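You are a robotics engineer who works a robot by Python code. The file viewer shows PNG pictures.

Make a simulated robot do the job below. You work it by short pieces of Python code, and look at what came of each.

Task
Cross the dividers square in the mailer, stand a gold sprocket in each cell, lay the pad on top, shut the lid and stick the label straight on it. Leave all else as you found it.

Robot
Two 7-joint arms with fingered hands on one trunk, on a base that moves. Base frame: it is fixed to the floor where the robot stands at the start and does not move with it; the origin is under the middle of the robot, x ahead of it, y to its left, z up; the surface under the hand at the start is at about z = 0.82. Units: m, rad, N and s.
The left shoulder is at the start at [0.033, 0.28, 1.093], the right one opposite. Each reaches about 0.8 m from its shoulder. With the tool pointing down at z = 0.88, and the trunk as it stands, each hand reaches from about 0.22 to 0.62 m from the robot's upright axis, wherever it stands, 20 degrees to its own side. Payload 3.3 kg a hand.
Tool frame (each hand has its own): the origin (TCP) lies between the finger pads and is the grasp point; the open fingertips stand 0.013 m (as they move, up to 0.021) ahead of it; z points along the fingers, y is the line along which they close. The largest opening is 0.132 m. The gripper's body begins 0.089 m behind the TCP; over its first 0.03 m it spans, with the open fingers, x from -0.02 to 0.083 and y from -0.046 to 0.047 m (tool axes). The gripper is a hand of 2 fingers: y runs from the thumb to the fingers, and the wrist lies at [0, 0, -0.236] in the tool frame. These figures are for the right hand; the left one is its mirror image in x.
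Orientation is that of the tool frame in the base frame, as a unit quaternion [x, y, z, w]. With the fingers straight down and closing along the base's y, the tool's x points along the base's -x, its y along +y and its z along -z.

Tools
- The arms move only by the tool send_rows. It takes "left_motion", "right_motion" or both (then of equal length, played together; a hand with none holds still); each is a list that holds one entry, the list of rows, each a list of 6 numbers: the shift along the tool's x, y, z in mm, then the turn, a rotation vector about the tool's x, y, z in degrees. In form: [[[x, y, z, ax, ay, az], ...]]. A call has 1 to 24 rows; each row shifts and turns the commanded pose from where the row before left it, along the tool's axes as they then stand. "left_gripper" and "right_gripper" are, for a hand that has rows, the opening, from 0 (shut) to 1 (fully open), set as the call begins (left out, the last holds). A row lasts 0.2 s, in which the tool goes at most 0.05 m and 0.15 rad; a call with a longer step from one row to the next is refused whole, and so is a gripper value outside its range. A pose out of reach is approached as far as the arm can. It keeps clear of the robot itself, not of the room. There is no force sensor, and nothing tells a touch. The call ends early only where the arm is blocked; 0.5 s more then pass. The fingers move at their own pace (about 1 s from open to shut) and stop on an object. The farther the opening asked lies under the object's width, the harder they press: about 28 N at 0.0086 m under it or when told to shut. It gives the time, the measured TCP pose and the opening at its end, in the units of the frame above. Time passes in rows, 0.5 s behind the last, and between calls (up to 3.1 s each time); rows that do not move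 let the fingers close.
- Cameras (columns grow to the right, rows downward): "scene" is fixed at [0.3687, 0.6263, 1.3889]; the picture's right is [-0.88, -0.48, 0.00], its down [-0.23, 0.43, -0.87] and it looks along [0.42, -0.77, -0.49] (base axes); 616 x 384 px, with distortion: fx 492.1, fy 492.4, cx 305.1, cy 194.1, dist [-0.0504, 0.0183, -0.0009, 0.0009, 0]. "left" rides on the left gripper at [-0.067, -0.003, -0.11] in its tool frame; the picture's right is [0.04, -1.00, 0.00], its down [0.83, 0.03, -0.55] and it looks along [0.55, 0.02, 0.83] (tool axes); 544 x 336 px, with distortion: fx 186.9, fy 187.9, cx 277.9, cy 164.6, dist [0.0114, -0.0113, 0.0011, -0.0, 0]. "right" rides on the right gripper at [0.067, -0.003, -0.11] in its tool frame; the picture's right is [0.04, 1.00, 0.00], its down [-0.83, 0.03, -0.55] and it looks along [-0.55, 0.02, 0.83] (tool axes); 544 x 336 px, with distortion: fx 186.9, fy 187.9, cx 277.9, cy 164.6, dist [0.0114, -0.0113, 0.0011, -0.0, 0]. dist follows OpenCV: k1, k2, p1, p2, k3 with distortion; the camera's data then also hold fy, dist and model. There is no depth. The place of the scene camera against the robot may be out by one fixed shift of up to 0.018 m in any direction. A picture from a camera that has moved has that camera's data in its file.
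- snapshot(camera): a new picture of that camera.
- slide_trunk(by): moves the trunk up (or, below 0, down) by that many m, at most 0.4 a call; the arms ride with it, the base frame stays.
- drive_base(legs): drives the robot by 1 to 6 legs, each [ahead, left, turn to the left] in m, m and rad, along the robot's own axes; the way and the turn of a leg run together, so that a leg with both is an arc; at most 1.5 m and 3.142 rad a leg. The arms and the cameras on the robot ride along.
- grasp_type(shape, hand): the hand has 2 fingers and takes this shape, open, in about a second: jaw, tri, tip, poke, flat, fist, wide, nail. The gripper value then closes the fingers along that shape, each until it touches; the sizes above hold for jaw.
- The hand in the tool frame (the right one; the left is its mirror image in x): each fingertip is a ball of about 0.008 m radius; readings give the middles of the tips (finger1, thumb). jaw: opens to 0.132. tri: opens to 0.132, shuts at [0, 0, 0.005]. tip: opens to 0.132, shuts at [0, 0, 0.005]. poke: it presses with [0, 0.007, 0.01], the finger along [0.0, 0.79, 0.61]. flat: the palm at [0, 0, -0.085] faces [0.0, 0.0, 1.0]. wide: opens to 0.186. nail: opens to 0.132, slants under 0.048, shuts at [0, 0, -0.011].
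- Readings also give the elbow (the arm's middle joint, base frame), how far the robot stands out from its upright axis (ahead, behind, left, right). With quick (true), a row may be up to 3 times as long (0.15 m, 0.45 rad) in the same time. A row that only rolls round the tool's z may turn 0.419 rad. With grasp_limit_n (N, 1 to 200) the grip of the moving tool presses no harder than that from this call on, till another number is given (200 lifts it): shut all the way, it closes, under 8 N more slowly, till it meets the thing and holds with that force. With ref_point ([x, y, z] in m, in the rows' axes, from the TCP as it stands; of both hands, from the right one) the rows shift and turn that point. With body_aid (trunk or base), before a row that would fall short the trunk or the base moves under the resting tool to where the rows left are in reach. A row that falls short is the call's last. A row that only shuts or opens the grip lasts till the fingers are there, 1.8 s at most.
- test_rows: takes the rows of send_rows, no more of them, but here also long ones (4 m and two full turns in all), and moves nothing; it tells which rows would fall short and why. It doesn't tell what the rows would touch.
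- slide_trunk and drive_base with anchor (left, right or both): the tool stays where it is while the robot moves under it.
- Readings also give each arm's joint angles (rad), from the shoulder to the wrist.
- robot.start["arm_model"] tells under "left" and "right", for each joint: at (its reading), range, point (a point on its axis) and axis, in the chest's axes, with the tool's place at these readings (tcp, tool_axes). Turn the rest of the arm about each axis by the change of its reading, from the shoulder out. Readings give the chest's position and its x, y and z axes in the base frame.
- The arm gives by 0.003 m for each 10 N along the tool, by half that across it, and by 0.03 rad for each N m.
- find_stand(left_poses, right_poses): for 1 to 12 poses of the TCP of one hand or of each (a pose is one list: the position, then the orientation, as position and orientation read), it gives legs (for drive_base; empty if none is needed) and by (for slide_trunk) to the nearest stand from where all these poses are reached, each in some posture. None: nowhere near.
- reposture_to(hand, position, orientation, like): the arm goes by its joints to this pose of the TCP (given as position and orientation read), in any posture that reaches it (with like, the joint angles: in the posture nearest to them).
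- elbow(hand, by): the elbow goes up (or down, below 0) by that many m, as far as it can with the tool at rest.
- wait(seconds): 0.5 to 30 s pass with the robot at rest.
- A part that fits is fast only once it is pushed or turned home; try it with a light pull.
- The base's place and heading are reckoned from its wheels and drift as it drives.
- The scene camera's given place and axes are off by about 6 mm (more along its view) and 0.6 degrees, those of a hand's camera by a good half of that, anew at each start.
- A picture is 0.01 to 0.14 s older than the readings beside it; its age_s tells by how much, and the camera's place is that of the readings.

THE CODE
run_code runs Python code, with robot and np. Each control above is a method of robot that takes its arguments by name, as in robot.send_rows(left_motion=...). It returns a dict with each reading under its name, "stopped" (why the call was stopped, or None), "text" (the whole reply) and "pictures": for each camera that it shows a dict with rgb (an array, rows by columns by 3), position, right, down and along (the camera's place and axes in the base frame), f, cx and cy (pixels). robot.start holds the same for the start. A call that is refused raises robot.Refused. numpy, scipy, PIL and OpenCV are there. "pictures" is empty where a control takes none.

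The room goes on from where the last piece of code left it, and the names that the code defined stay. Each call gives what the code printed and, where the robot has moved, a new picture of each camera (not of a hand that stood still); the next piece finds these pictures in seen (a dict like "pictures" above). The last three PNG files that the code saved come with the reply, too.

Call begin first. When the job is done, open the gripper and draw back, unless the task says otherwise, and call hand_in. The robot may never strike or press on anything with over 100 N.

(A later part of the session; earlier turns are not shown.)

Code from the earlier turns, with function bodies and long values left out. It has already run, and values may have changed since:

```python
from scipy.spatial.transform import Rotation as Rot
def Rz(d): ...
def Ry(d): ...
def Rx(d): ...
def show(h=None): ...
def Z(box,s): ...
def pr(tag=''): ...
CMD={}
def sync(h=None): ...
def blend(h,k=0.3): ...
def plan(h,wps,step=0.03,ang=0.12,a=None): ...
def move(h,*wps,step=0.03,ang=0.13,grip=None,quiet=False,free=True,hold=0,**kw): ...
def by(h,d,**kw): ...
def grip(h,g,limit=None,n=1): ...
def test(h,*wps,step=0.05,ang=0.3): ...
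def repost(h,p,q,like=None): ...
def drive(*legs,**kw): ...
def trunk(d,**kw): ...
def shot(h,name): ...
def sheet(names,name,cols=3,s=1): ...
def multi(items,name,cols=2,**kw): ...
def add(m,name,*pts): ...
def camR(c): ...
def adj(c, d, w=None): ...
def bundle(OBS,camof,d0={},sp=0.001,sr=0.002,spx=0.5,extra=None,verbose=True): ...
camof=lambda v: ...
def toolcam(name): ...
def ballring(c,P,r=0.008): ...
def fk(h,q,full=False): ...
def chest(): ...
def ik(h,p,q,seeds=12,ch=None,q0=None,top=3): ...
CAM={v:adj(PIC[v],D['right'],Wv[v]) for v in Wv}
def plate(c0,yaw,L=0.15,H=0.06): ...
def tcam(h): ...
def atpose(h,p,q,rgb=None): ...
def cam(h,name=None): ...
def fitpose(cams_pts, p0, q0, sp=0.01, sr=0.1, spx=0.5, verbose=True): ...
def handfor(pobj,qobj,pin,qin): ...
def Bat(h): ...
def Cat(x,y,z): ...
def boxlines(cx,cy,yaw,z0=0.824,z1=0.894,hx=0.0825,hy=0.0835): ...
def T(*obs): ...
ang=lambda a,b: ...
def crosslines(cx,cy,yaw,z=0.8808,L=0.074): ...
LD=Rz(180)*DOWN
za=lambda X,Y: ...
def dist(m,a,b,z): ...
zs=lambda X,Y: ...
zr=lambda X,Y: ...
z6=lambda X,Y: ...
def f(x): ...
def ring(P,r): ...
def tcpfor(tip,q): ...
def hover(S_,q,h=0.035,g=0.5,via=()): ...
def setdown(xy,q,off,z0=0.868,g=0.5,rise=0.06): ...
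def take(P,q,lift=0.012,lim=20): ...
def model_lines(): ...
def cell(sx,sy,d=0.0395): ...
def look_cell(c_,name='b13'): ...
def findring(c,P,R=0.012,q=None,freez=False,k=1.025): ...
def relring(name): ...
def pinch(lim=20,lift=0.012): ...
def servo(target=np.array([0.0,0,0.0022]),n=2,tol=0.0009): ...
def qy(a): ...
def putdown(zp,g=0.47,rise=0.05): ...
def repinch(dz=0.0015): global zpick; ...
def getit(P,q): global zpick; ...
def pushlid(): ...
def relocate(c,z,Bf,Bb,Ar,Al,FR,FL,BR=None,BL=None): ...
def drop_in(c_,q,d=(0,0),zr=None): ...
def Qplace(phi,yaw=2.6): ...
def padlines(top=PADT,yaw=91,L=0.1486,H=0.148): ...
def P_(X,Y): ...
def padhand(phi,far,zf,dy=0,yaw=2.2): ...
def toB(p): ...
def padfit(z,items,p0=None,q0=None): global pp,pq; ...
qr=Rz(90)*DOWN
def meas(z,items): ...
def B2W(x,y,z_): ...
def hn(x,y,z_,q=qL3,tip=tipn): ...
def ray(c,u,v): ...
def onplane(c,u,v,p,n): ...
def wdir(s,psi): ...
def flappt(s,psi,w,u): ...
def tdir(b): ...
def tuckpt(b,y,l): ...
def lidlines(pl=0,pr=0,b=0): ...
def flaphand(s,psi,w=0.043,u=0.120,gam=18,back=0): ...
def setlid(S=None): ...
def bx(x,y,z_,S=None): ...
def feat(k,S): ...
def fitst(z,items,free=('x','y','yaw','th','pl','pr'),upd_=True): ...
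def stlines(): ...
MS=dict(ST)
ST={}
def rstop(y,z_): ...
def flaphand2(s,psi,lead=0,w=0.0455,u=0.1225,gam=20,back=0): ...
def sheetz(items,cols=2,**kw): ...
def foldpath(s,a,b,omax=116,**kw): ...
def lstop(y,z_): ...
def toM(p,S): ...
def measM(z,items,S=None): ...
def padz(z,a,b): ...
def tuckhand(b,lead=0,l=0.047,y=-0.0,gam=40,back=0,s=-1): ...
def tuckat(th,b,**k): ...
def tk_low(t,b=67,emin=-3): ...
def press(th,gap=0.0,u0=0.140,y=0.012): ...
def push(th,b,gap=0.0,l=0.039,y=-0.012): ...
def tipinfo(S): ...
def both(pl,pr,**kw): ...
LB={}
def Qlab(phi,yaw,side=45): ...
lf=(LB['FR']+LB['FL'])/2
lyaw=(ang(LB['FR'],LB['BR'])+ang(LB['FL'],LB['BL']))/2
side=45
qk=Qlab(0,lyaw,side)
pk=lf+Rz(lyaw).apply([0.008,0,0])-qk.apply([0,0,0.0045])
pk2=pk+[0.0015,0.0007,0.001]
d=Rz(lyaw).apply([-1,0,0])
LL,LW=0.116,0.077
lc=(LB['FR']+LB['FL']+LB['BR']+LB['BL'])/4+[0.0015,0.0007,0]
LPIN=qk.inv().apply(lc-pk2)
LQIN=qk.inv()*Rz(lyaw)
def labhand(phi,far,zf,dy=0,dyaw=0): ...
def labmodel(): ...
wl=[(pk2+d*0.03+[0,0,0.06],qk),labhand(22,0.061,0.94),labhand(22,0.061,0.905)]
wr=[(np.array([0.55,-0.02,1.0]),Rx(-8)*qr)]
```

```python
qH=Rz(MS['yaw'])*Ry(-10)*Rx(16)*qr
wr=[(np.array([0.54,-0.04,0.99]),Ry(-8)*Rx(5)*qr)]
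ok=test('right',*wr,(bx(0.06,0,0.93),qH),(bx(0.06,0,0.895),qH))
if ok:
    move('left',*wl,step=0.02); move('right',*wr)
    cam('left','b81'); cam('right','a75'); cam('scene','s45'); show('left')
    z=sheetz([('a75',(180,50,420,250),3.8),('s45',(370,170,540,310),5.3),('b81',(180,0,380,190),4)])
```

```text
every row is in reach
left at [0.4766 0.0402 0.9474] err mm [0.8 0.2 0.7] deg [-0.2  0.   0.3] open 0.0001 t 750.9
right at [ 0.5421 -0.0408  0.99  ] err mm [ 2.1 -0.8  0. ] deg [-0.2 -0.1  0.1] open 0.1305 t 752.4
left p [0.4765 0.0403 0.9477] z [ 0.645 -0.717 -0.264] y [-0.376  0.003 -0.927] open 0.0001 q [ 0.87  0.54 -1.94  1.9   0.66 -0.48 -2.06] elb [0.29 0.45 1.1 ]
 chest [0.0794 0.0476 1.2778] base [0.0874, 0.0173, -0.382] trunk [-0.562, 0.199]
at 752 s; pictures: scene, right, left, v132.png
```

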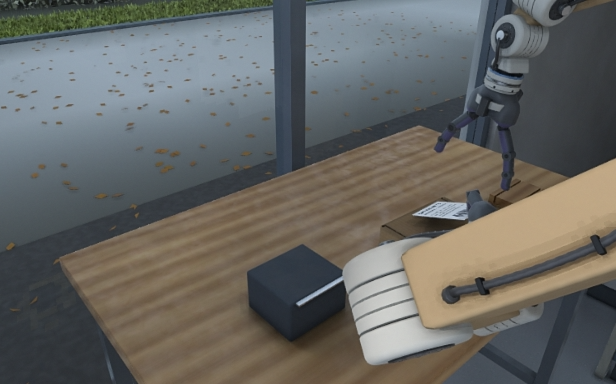

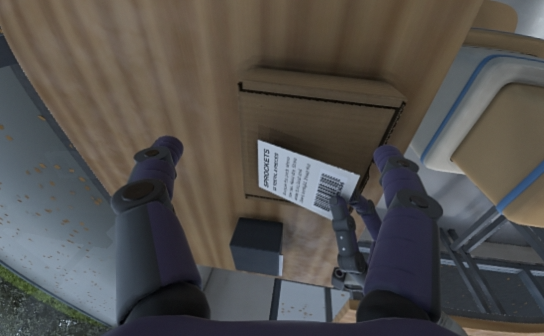

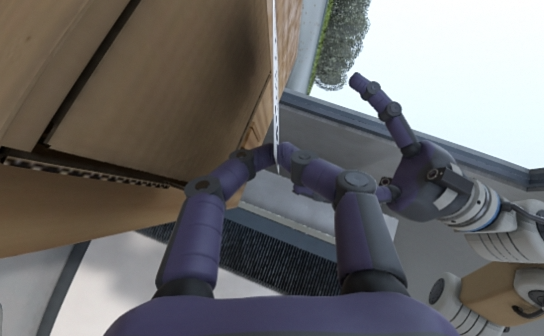

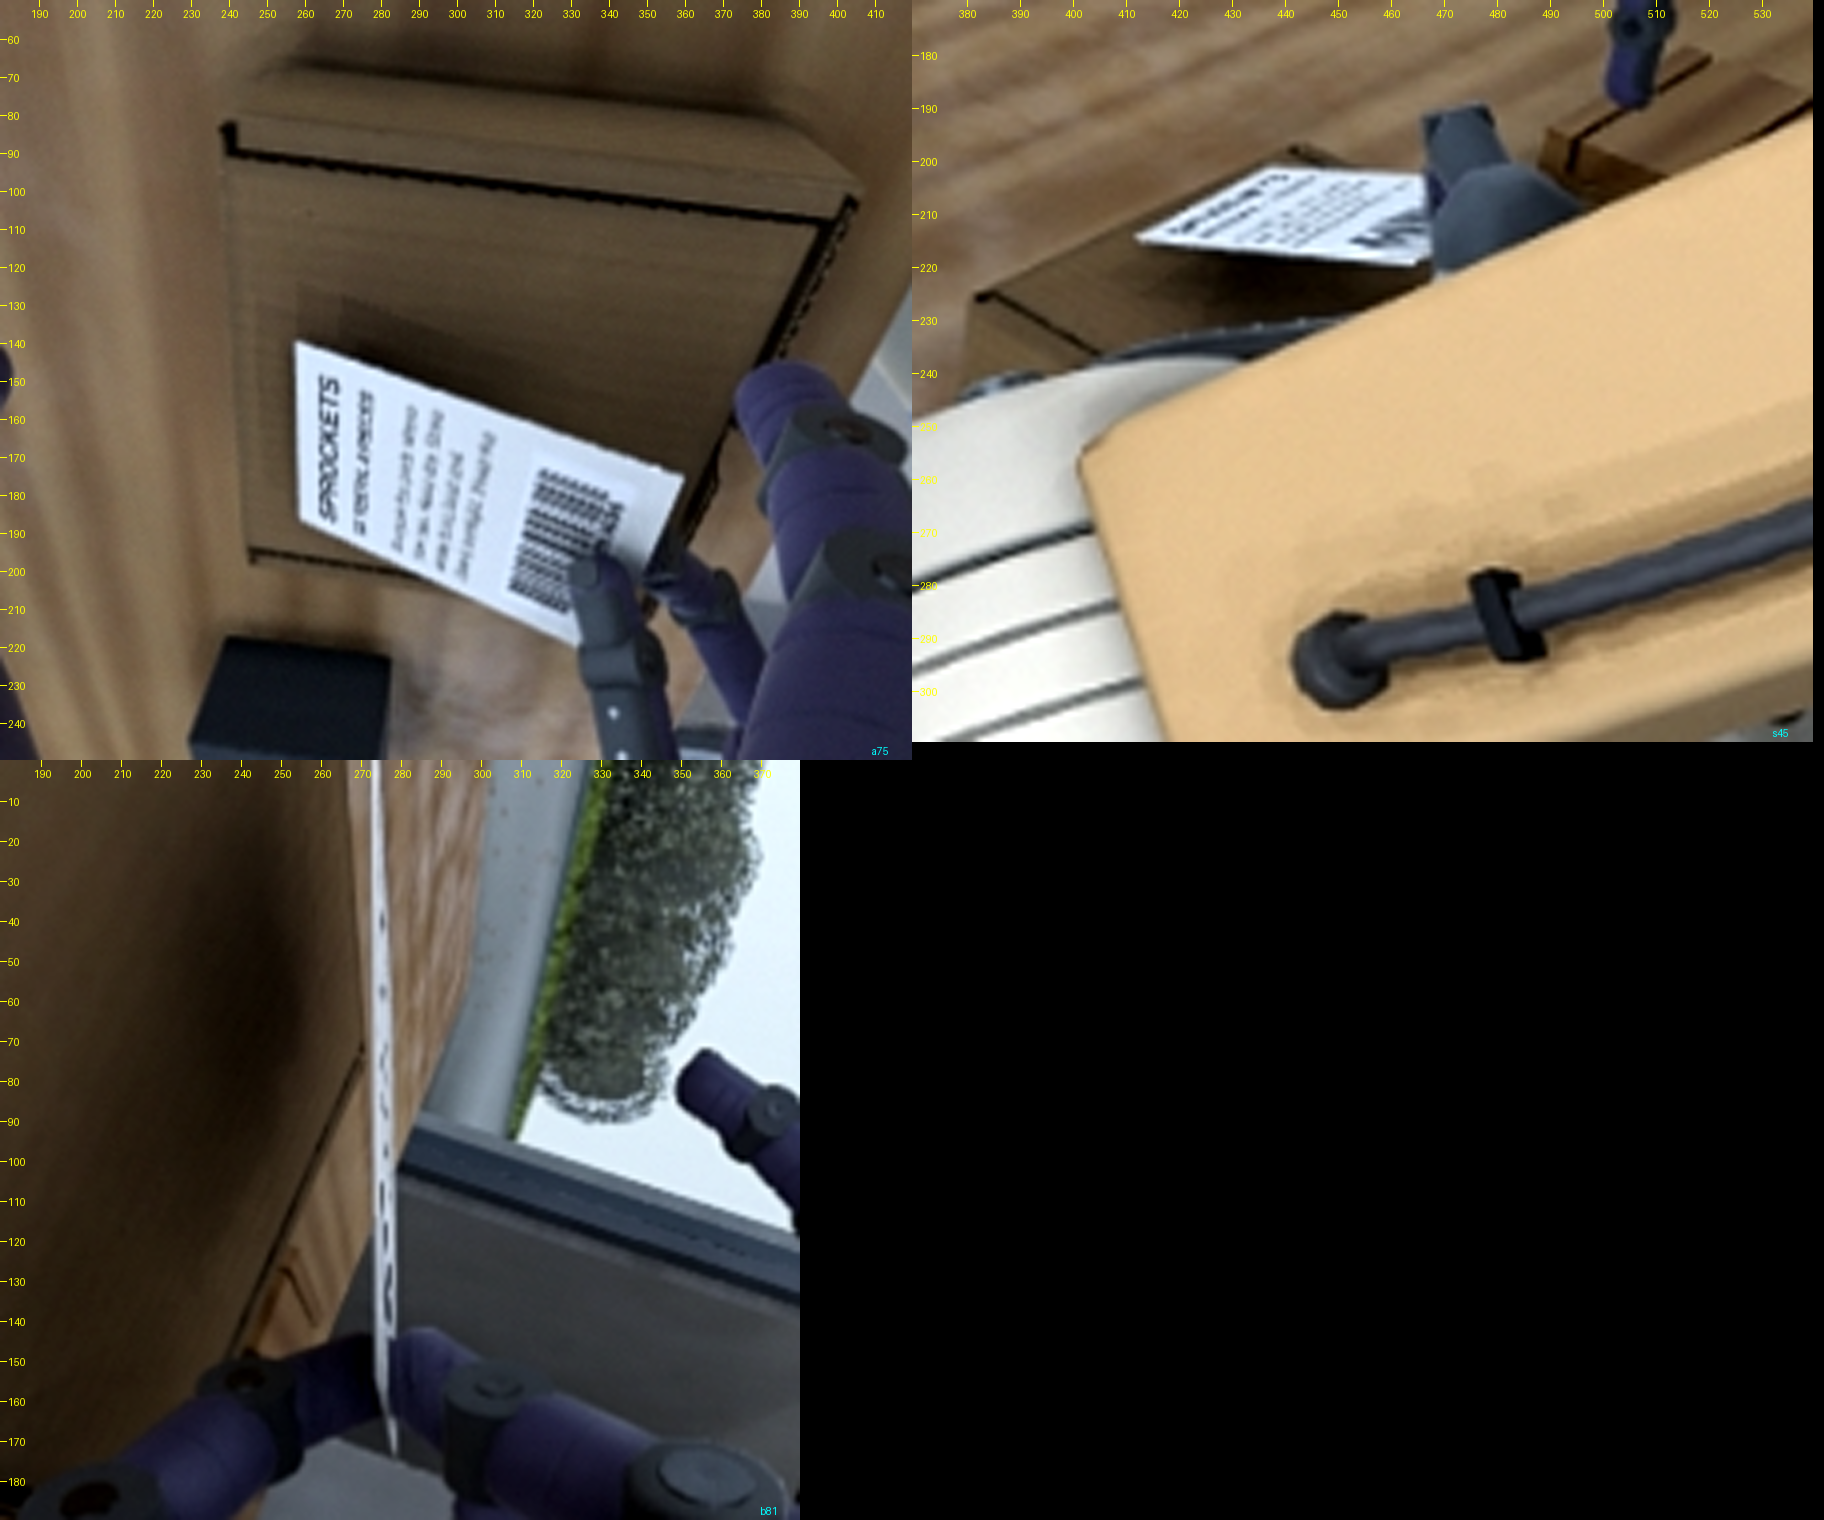

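```python
S_=fitst(z,[('BR',(222,124)),('FR',(860,200)),('BL',(250,564))],free=('x','y','yaw'),upd_=False)
measM(z,[('seamB',(240,152),.889),('seamM',(530,186),.889),('seamF',(815,221),.889),('LseamB',(262,553),.889),('LseamM',(410,575),.889)],S_)
S2=fitst(z,[('BL',(974,297)),('BR',(1298,146))],free=('x','y'),upd_=False)
def labfit(z,items,S):
    L={'FL':(-LL/2,LW/2,0),'BL':(LL/2,LW/2,0),'BR':(LL/2,-LW/2,0),'FR':(-LL/2,-LW/2,0)}
    P,Q=CMD['left']; pts=[]
    for k,XY in items:
        t=z(*XY); pts.append((CAM[t[0]],np.array(L[k]),t[1:]))
    p,q=fitpose(pts,P+Q.apply(LPIN),Q*LQIN,sp=0.003,sr=0.03)
    print('centre',(toM(p,S)*1000).round(1),'ypr',(Rz(-S['yaw'])*q).as_euler('ZYX',degrees=True).round(2))
    for k in L: print(k,(toM(p+q.apply(L[k]),S)*1000).round(1))
    return p,q
p1,q1=labfit(z,[('BR',(294,340)),('BL',(301,519)),('FR',(685,477))],S_)
p2,q2=labfit(z,[('BR',(294,340)),('BL',(301,519)),('FR',(685,477)),('BL',(1134,237)),('BR',(1272,167)),('FL',(1418,264))],S_)
```

```text
res BR(1.1,-0.2) FR(-1.0,-0.4) BL(0.1,0.1)
{'x': 0.5173, 'y': 0.0375, 'yaw': -1.4, 'th': 0.0, 'pl': 88.0, 'pr': 88.2, 'b': 90.0, 'dz': 0.0}
seamB [ 79.4 -84.2 889. ]
seamM [ -2.8 -84.6 889. ]
seamF [-79.1 -84.4 889. ]
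LseamB [ 77.5  83.  889. ]
LseamM [ 13.3  81.9 889. ]
res BL(-0.5,0.6) BR(0.5,-0.9)
{'x': 0.5185, 'y': 0.0355, 'yaw': -1.1, 'th': 0.0, 'pl': 88.0, 'pr': 88.2, 'b': 90.0, 'dz': 0.0}
res px [ 0.  -0.1 -0.1  0.  -0.   0. ] shift mm [-3.8  2.   1.1] rot deg [-0.17 -0.25  1.47]
centre [  4.4   0.5 928. ] ypr [ 1.79 21.76 -0.25]
FL [-50.7  37.3 949.4]
BL [ 56.9  40.7 906.4]
BR [ 59.5 -36.3 906.7]
FR [-48.2 -39.6 949.7]
res px [-0.3 -0.2 -0.3 -0.   0.8  0.  -0.3  0.5 -0.7  0.1 -0.3 -0.3] shift mm [-4.   1.1  1.9] rot deg [-0.62 -0.77  1.38]
centre [  4.2  -0.3 928.9] ypr [ 1.53 21.23 -0.73]
FL [-51.   36.7 949.4]
BL [ 57.1  39.6 907.4]
BR [ 59.5 -37.4 908.3]
FR [-48.6 -40.3 950.3]
at 752 s; pictures: none, as the robot has not moved
```

```python
MS.update(x=S_['x'],y=S_['y']-0.0008,yaw=-1.3)
pm=(p1+p2)/2; qm=Rot.concatenate([q1,q2]).mean()
P,Q=CMD['left']; LPIN=Q.inv().apply(pm-P); LQIN=Q.inv()*qm
move('left',labhand(23,0.061,0.8935),step=0.005,free=False)
wr=[(bx(0.035,-0.035,0.955),Ry(-8)*Rx(8)*qr)]
if test('right',*wr): move('right',*wr,grip=0.8)
cam('left','b82'); cam('right','a76'); cam('scene','s46')
z=sheetz([('a76',(180,30,440,250),3.6),('s46',(370,170,540,310),5.3),('b82',(80,0,380,220),3)])
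```

```text
left at [0.4798 0.0407 0.9359] err mm [-0.2  0.4  0.1] deg [ 0.1 -0.3  0.2] open 0.0001 t 753.5
every row is in reach
right at [ 0.5522 -0.0011  0.9553] err mm [ 0.8 -2.1  0.3] deg [-0.4  0.   0.2] open 0.107 t 754.4
at 754 s; pictures: scene, right, left, v133.png
```

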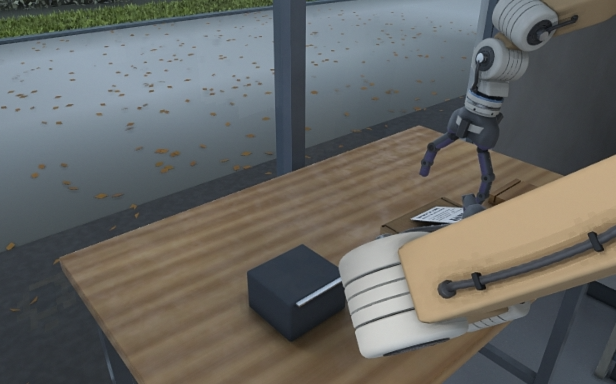

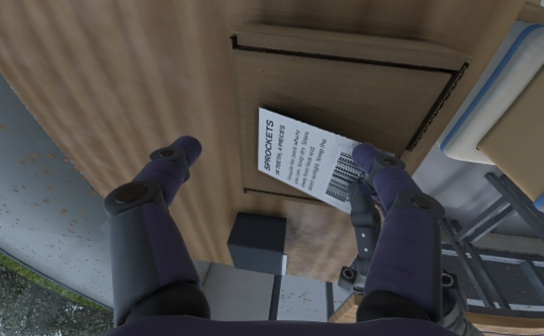

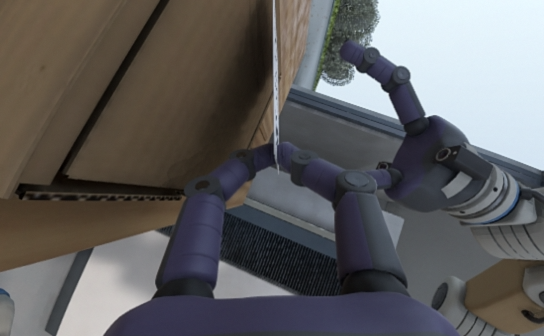

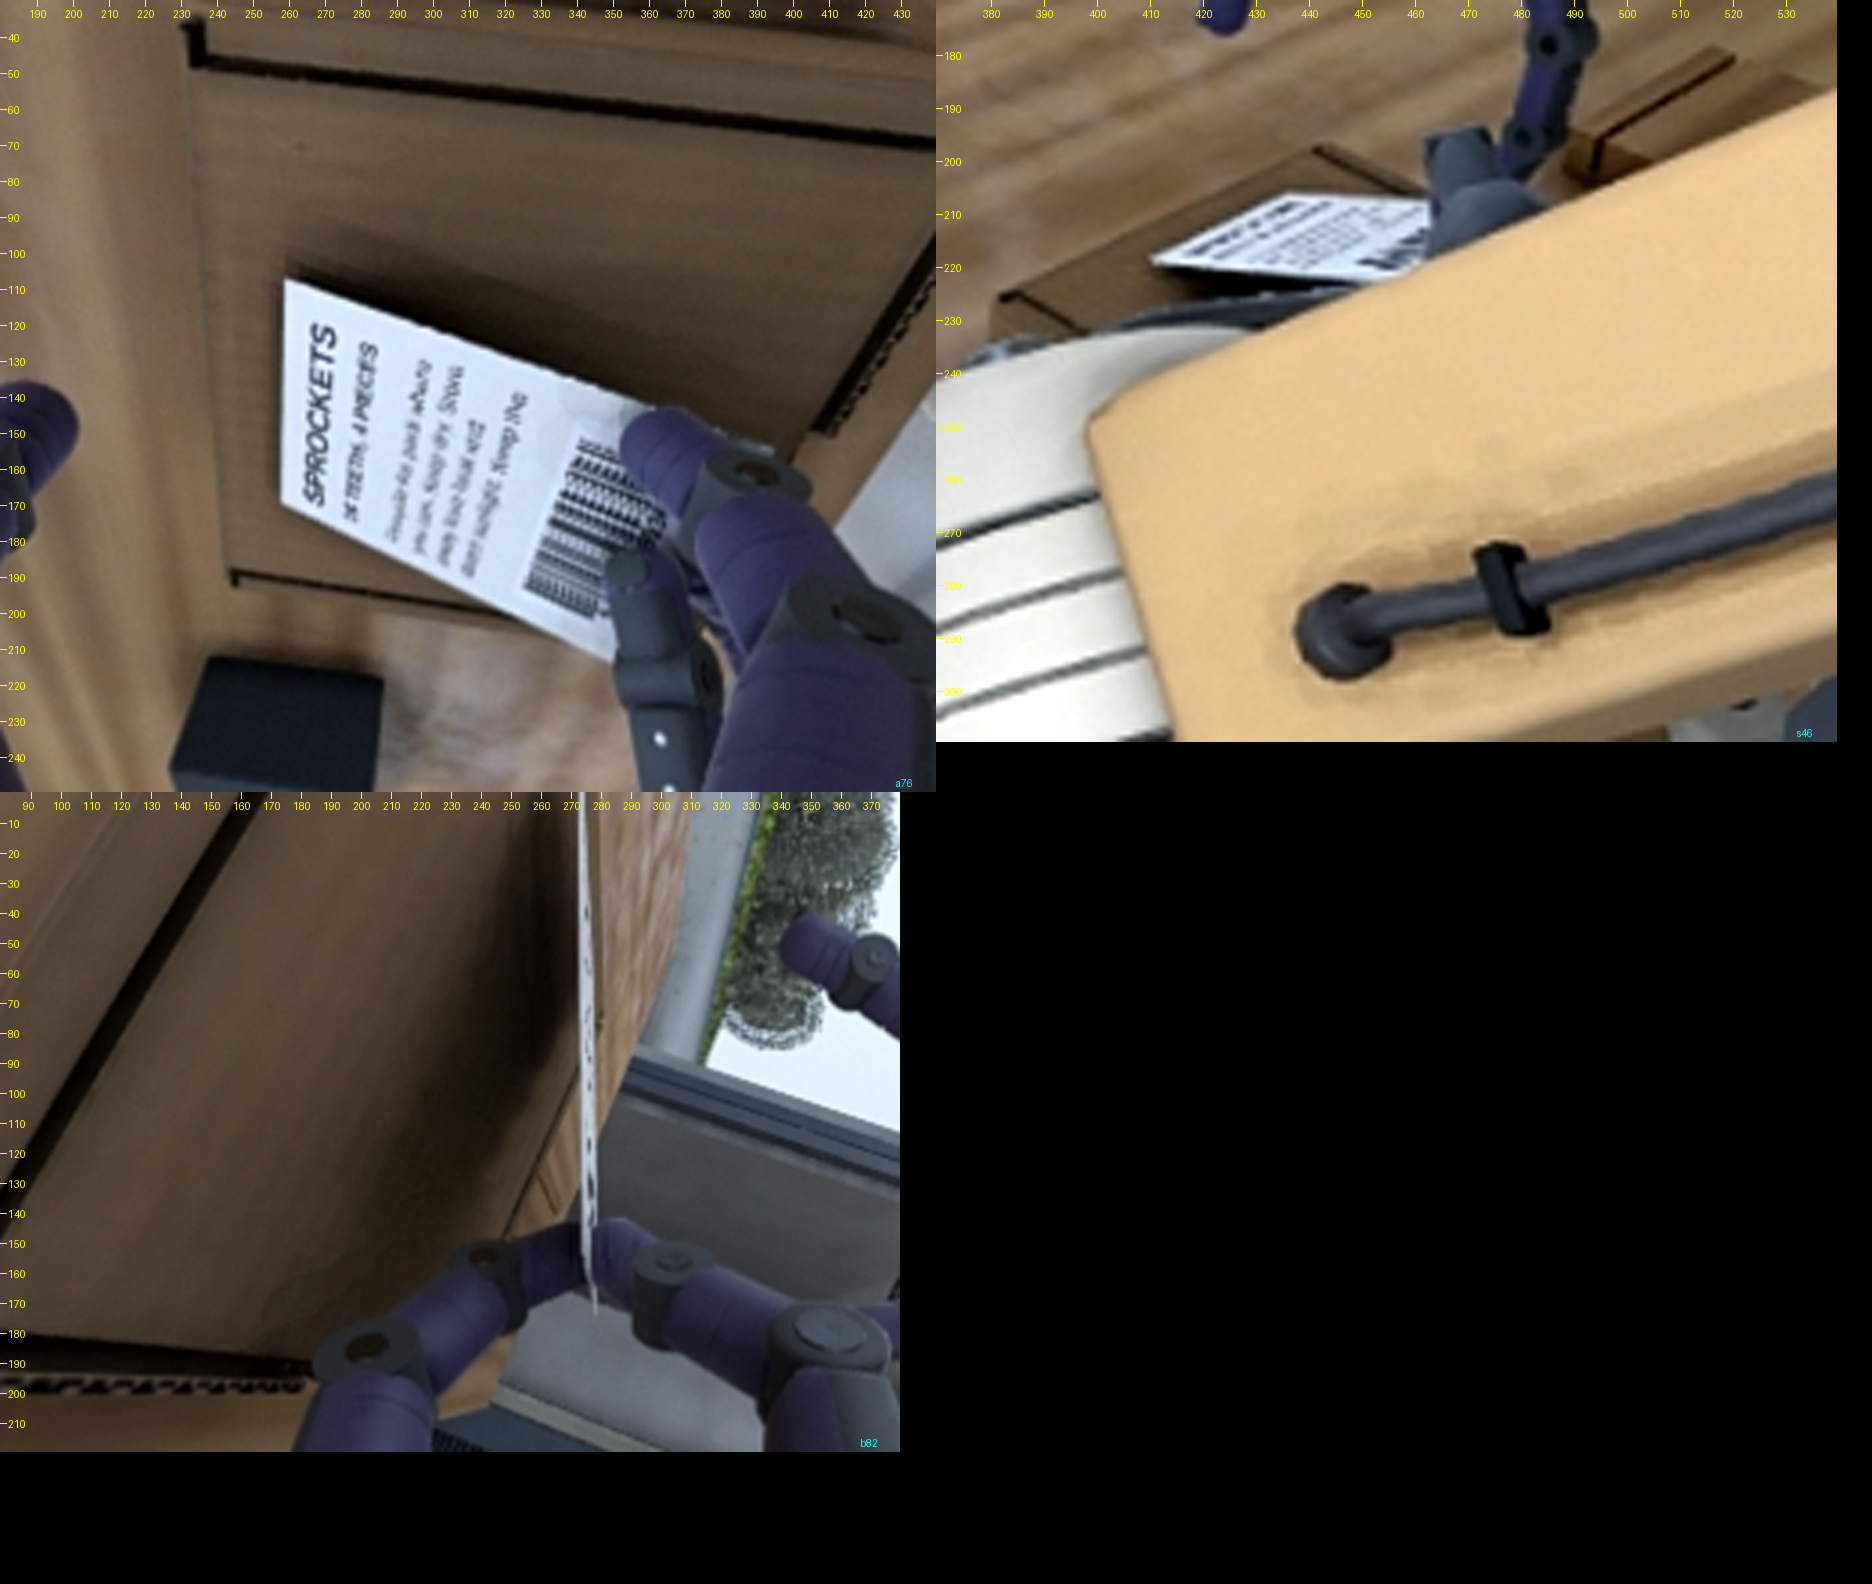

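```python
measM(z,[('seamB',(210,62),.889),('seamM',(560,101),.889),('seamF',(930,144),.889),('LseamB',(245,575),.889),('LseamM',(470,609),.889),('BRo',(182,22),.889),('BLo',(233,587),.889),('lBR',(285,278),.8935),('lBL',(280,502),.8935)])
p1,q1=labfit(z,[('BR',(285,278)),('BL',(280,502)),('FR',(776,449))],MS)
p2,q2=labfit(z,[('BR',(285,278)),('BL',(280,502)),('BL',(1149,261)),('BR',(1292,194))],MS)
```

```text
seamB [ 79.7 -83.6 889. ]
seamM [  5.  -83.6 889. ]
seamF [-69.2 -83.5 889. ]
LseamB [ 78.5  82.8 889. ]
LseamM [ -6.6  81.6 889. ]
BRo [ 85.2 -90.2 889. ]
BLo [ 83.6  91.  889. ]
lBR [ 62.2 -39.3 893.5]
lBL [ 63.8  38.  893.5]
res px [-0.1 -0.1  0.2  0.1 -0.   0. ] shift mm [ 1.6 -0.2 -0.8] rot deg [ 0.49 -0.84 -0.84]
centre [  9.2  -0.2 915.4] ypr [-0.62 22.17  0.56]
FL [-43.9  38.9 937.6]
BL [ 63.5  37.8 893.9]
BR [ 62.4 -39.2 893.2]
FR [-45.  -38.1 937. ]
res px [ 0.2 -0.2  0.3 -0.  -0.4 -0.2 -0.5 -0.3] shift mm [ 1.1 -0.8  1.2] rot deg [-0.43 -0.51 -1.12]
centre [  8.7  -0.7 917.4] ypr [-1.29 22.48 -0.44]
FL [-44.1  39.  939.3]
BL [ 63.1  36.5 894.9]
BR [ 61.6 -40.4 895.5]
FR [-45.6 -38.  939.8]
at 754 s; pictures: none, as the robot has not moved
```

```python
wr=[(bx(0.055,-0.03,0.96),Ry(-9)*Rx(12)*qr)]
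move('right',*wr,grip=0,hold=3)
move('left',labhand(23,0.0595,0.8920,dyaw=0.7,dy=0.0003),step=0.003,free=False)
move('left',labhand(23,0.0595,0.8888,dyaw=0.7,dy=0.0003),step=0.0016,free=False)
BR_=min([np.array([0,s*0.0065,0.005]) for s in (1,-1)],key=lambda b:qH.apply(b)[0])
print(qH.apply(BR_),qH.apply(BR_*[1,-1,1]))
def hold(x,y,zc): return bx(x,y,zc)-qH.apply(BR_),qH
move('right',hold(0.053,0,0.915),step=0.015)
cam('left','b83'); cam('right','a77'); cam('scene','s47')
z=sheetz([('a77',(160,20,460,270),3),('s47',(370,170,540,310),5.3),('b83',(150,0,450,220),3)])
```

```text
right at [0.5719 0.0033 0.9598] err mm [ 0.4 -2.2 -0.2] deg [-0.1 -0.2  0.2] open 0.0649 t 755.7
left at [0.4796 0.0387 0.9347] err mm [ 1.2 -0.7  0.4] deg [ 0.1 -0.3 -0.1] open 0.0001 t 756.4
left at [0.4783 0.0377 0.9317] err mm [-0.2 -1.7  0.6] deg [ 0.1 -0.3  0.1] open 0.0001 t 757.3
[-0.0055  0.0015 -0.0059] [ 0.0073  0.0012 -0.0036]
right at [0.5772 0.0355 0.9197] err mm [ 1.4  1.5 -1.2] deg [-0.1 -0.1  0.1] open 0.0 t 758.7
at 759 s; pictures: scene, right, left, v134.png
```

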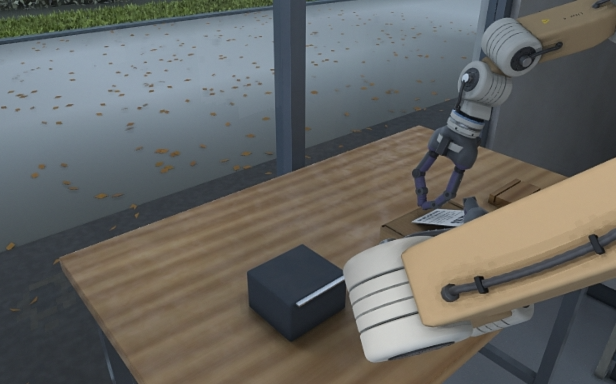

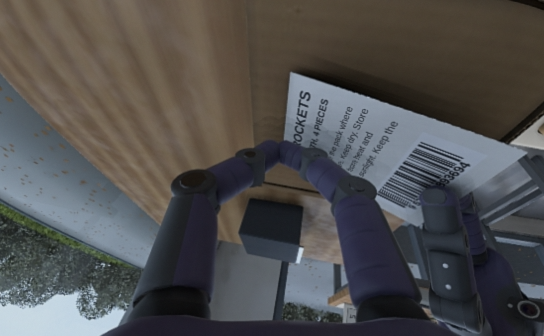

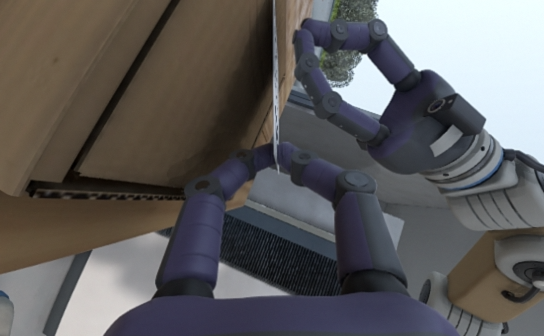

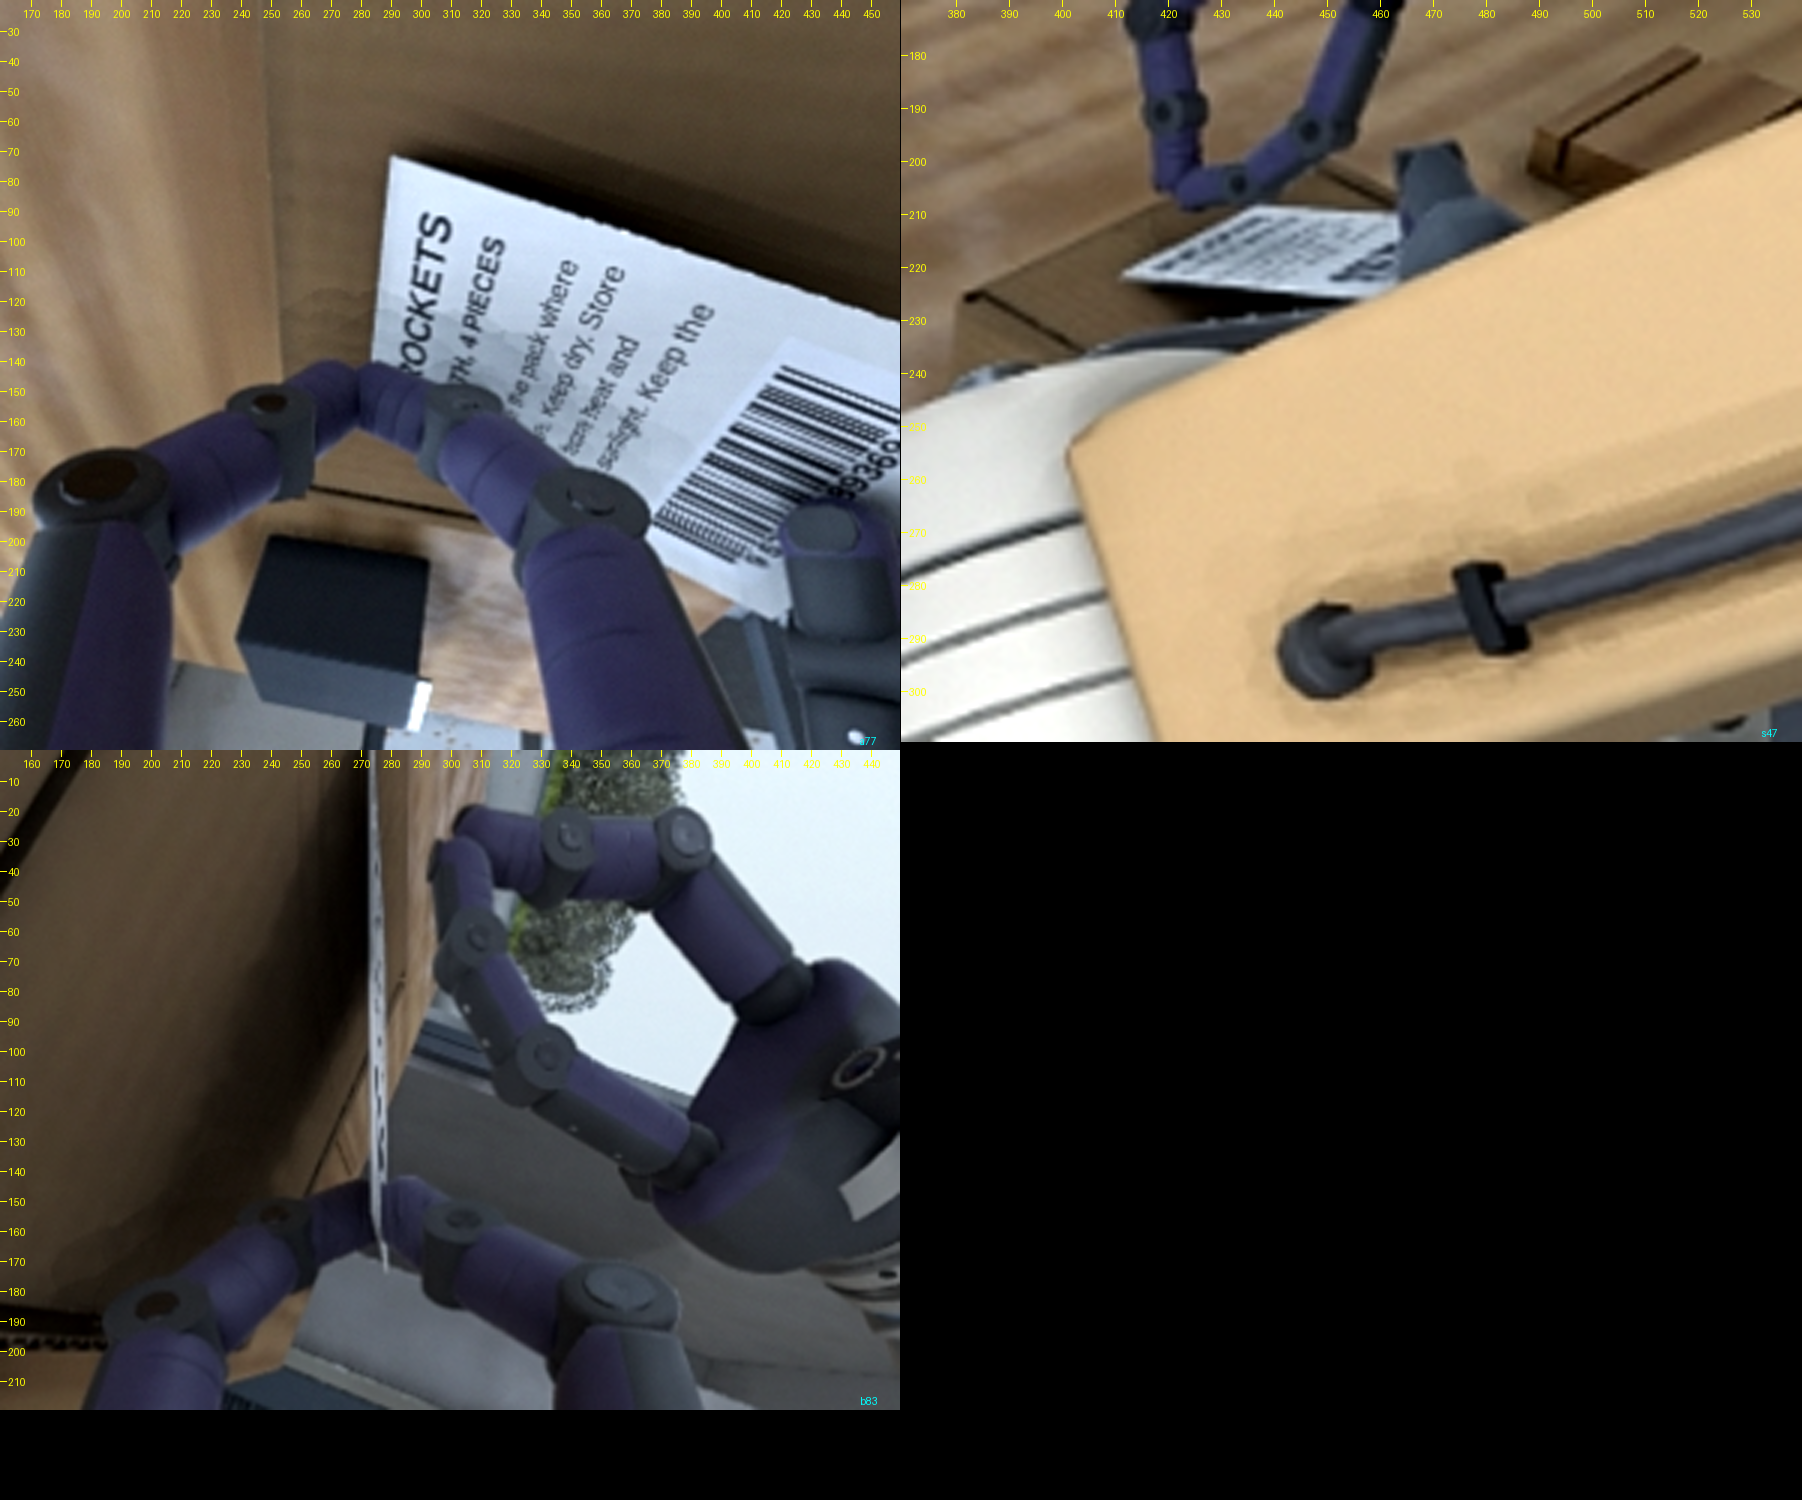

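```python
qH=Rz(MS['yaw'])*Ry(-4)*Rx(18)*qr
if test('right',hold(0.053,0,0.915),hold(0.053,0,0.895)):
    move('right',hold(0.0525,0,0.912))
    move('right',hold(0.0525,0,0.905),step=0.004)
    cam('left','b84')
    move('right',hold(0.0525,0,0.900),step=0.002,free=False)
    cam('left','b85'); cam('right','a78'); cam('scene','s48')
    z=sheetz([('a78',(160,20,460,270),3),('s48',(370,170,540,310),5.3),('b84',(210,0,360,130),5),('b85',(210,0,360,130),5)])
```

```text
every row is in reach
right at [0.5767 0.0326 0.9175] err mm [ 0.9 -1.3  0.3] deg [ 0.2 -0.2  0.1] open 0.0 t 760.1
right at [0.5766 0.0349 0.9121] err mm [0.7 1.  1.9] deg [ 0.2 -0.1 -0. ] open 0.0 t 760.8
right at [0.5763 0.0333 0.9065] err mm [ 0.5 -0.6  1.3] deg [-0.1  0.1 -0.1] open 0.0 t 761.7
at 762 s; pictures: scene, right, v135.png
```

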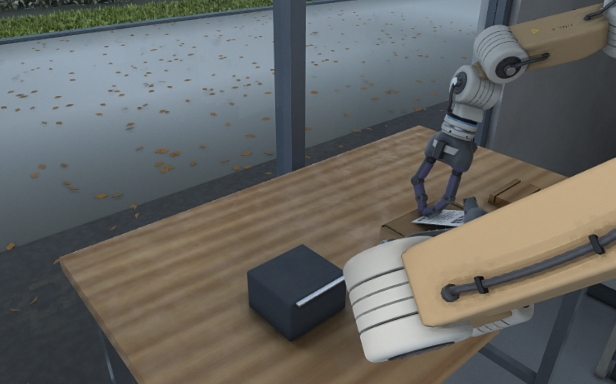

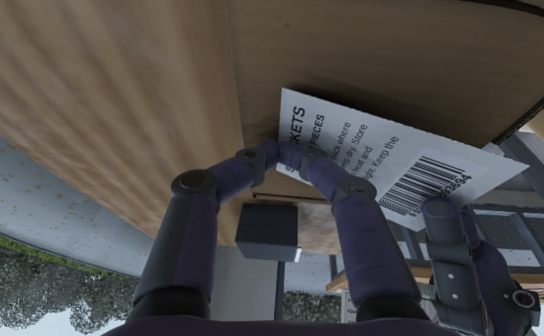

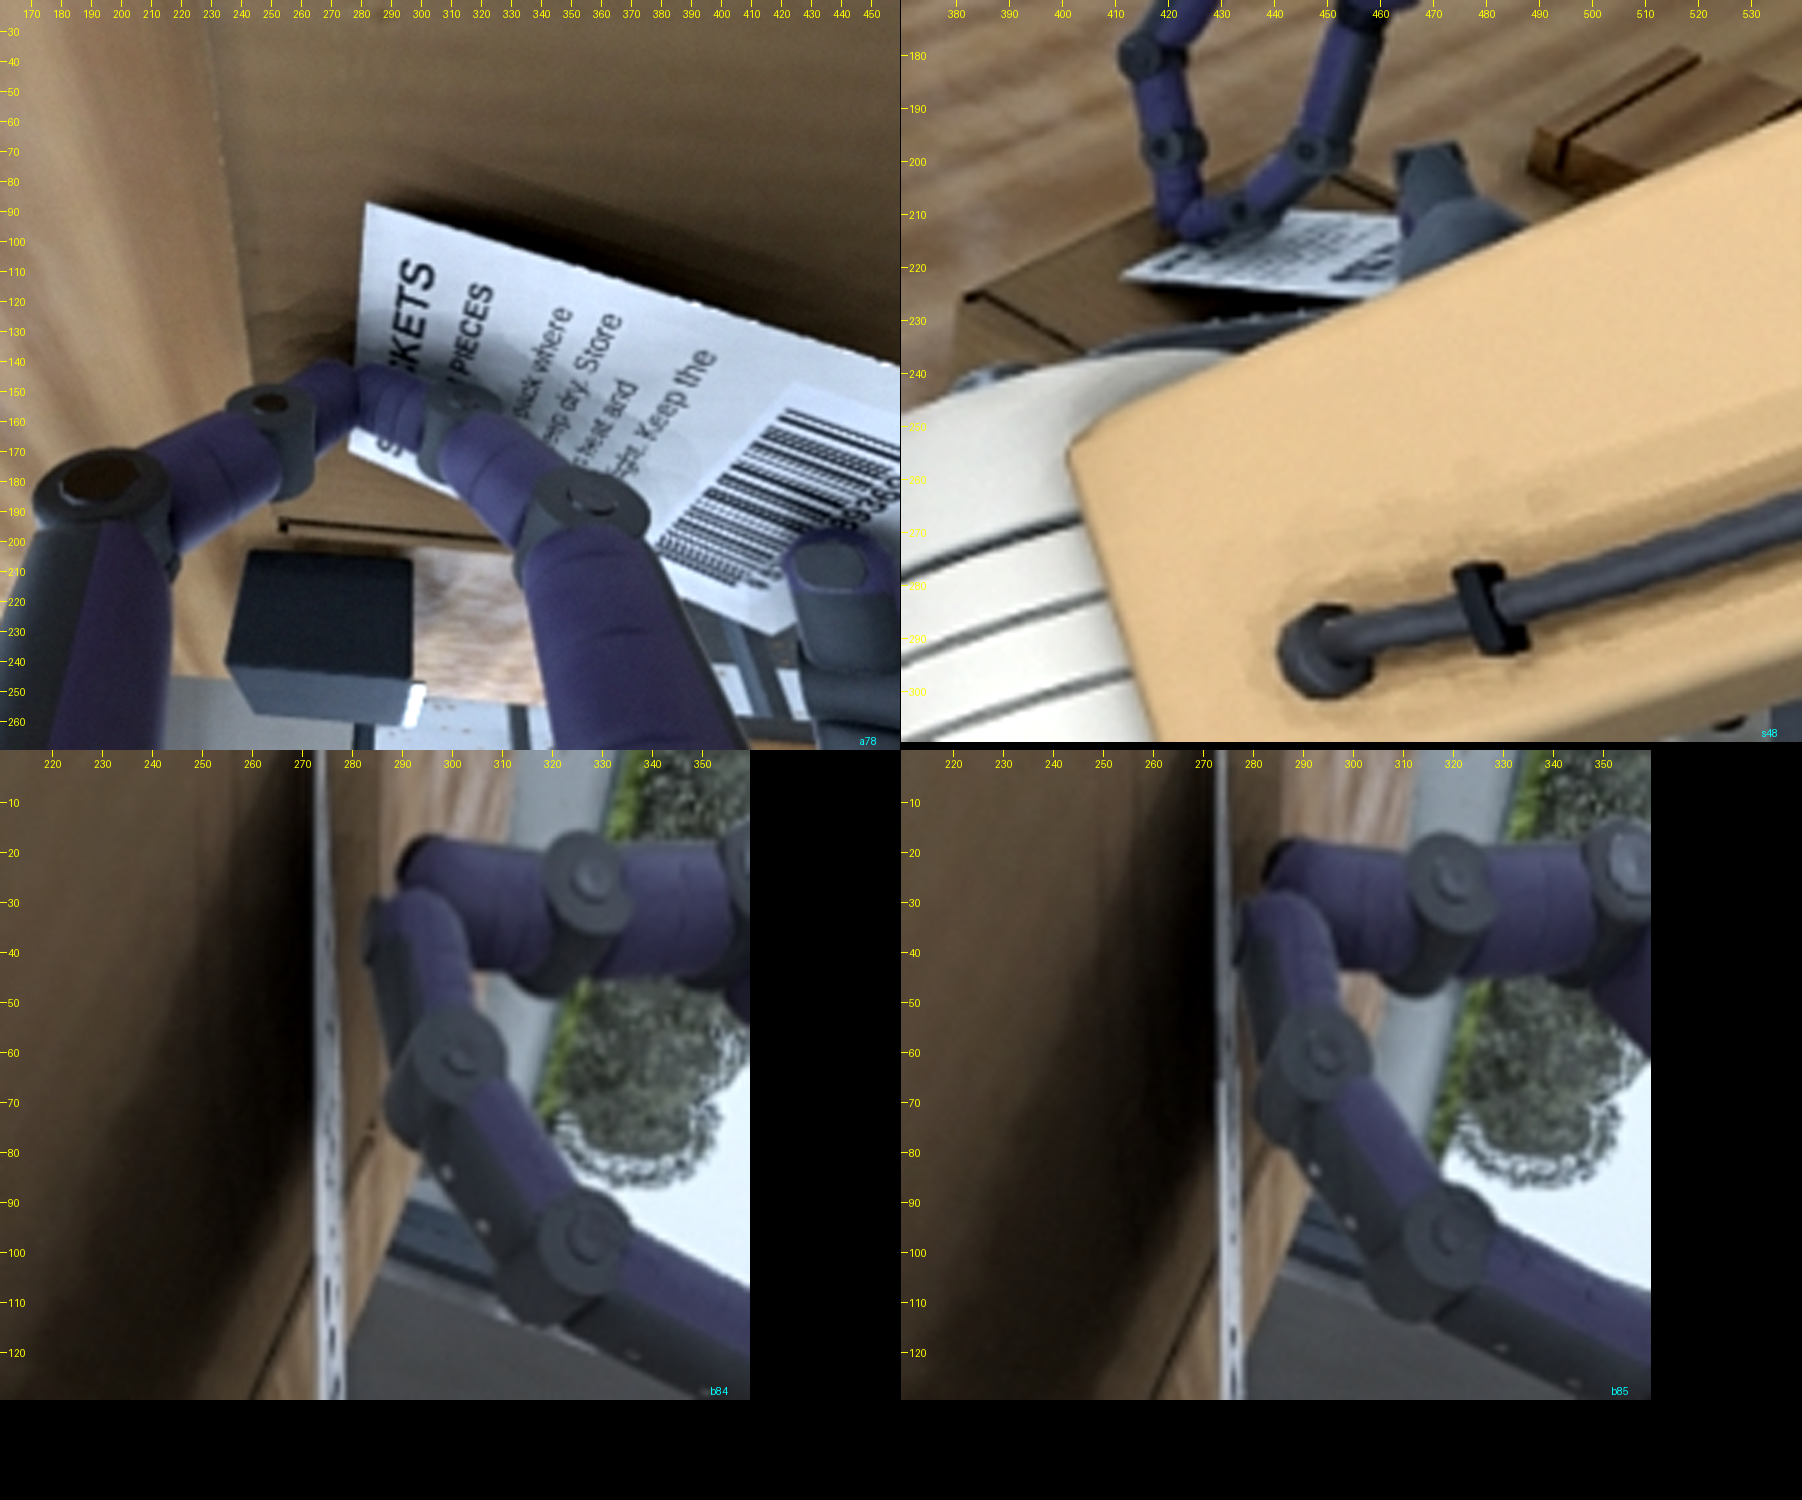

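```python
move('right',hold(0.0525,0,0.8975),step=0.0015,free=False)
cam('left','b86'); cam('right','a79'); cam('scene','s49')
z=sheetz([('a79',(160,20,460,270),3),('s49',(370,170,540,310),5.3),('b86',(210,0,360,190),4)])
print(ST['R']['right_fingertips'])
```

```text
right at [0.5764 0.0335 0.906 ] err mm [ 0.5 -0.4  3.3] deg [-0.1  0.1 -0.1] open 0.0 t 762.3
[[0.0, 0.0028, 0.0052], [-0.0005, -0.0061, 0.0041]]
at 762 s; pictures: scene, v136.png
```

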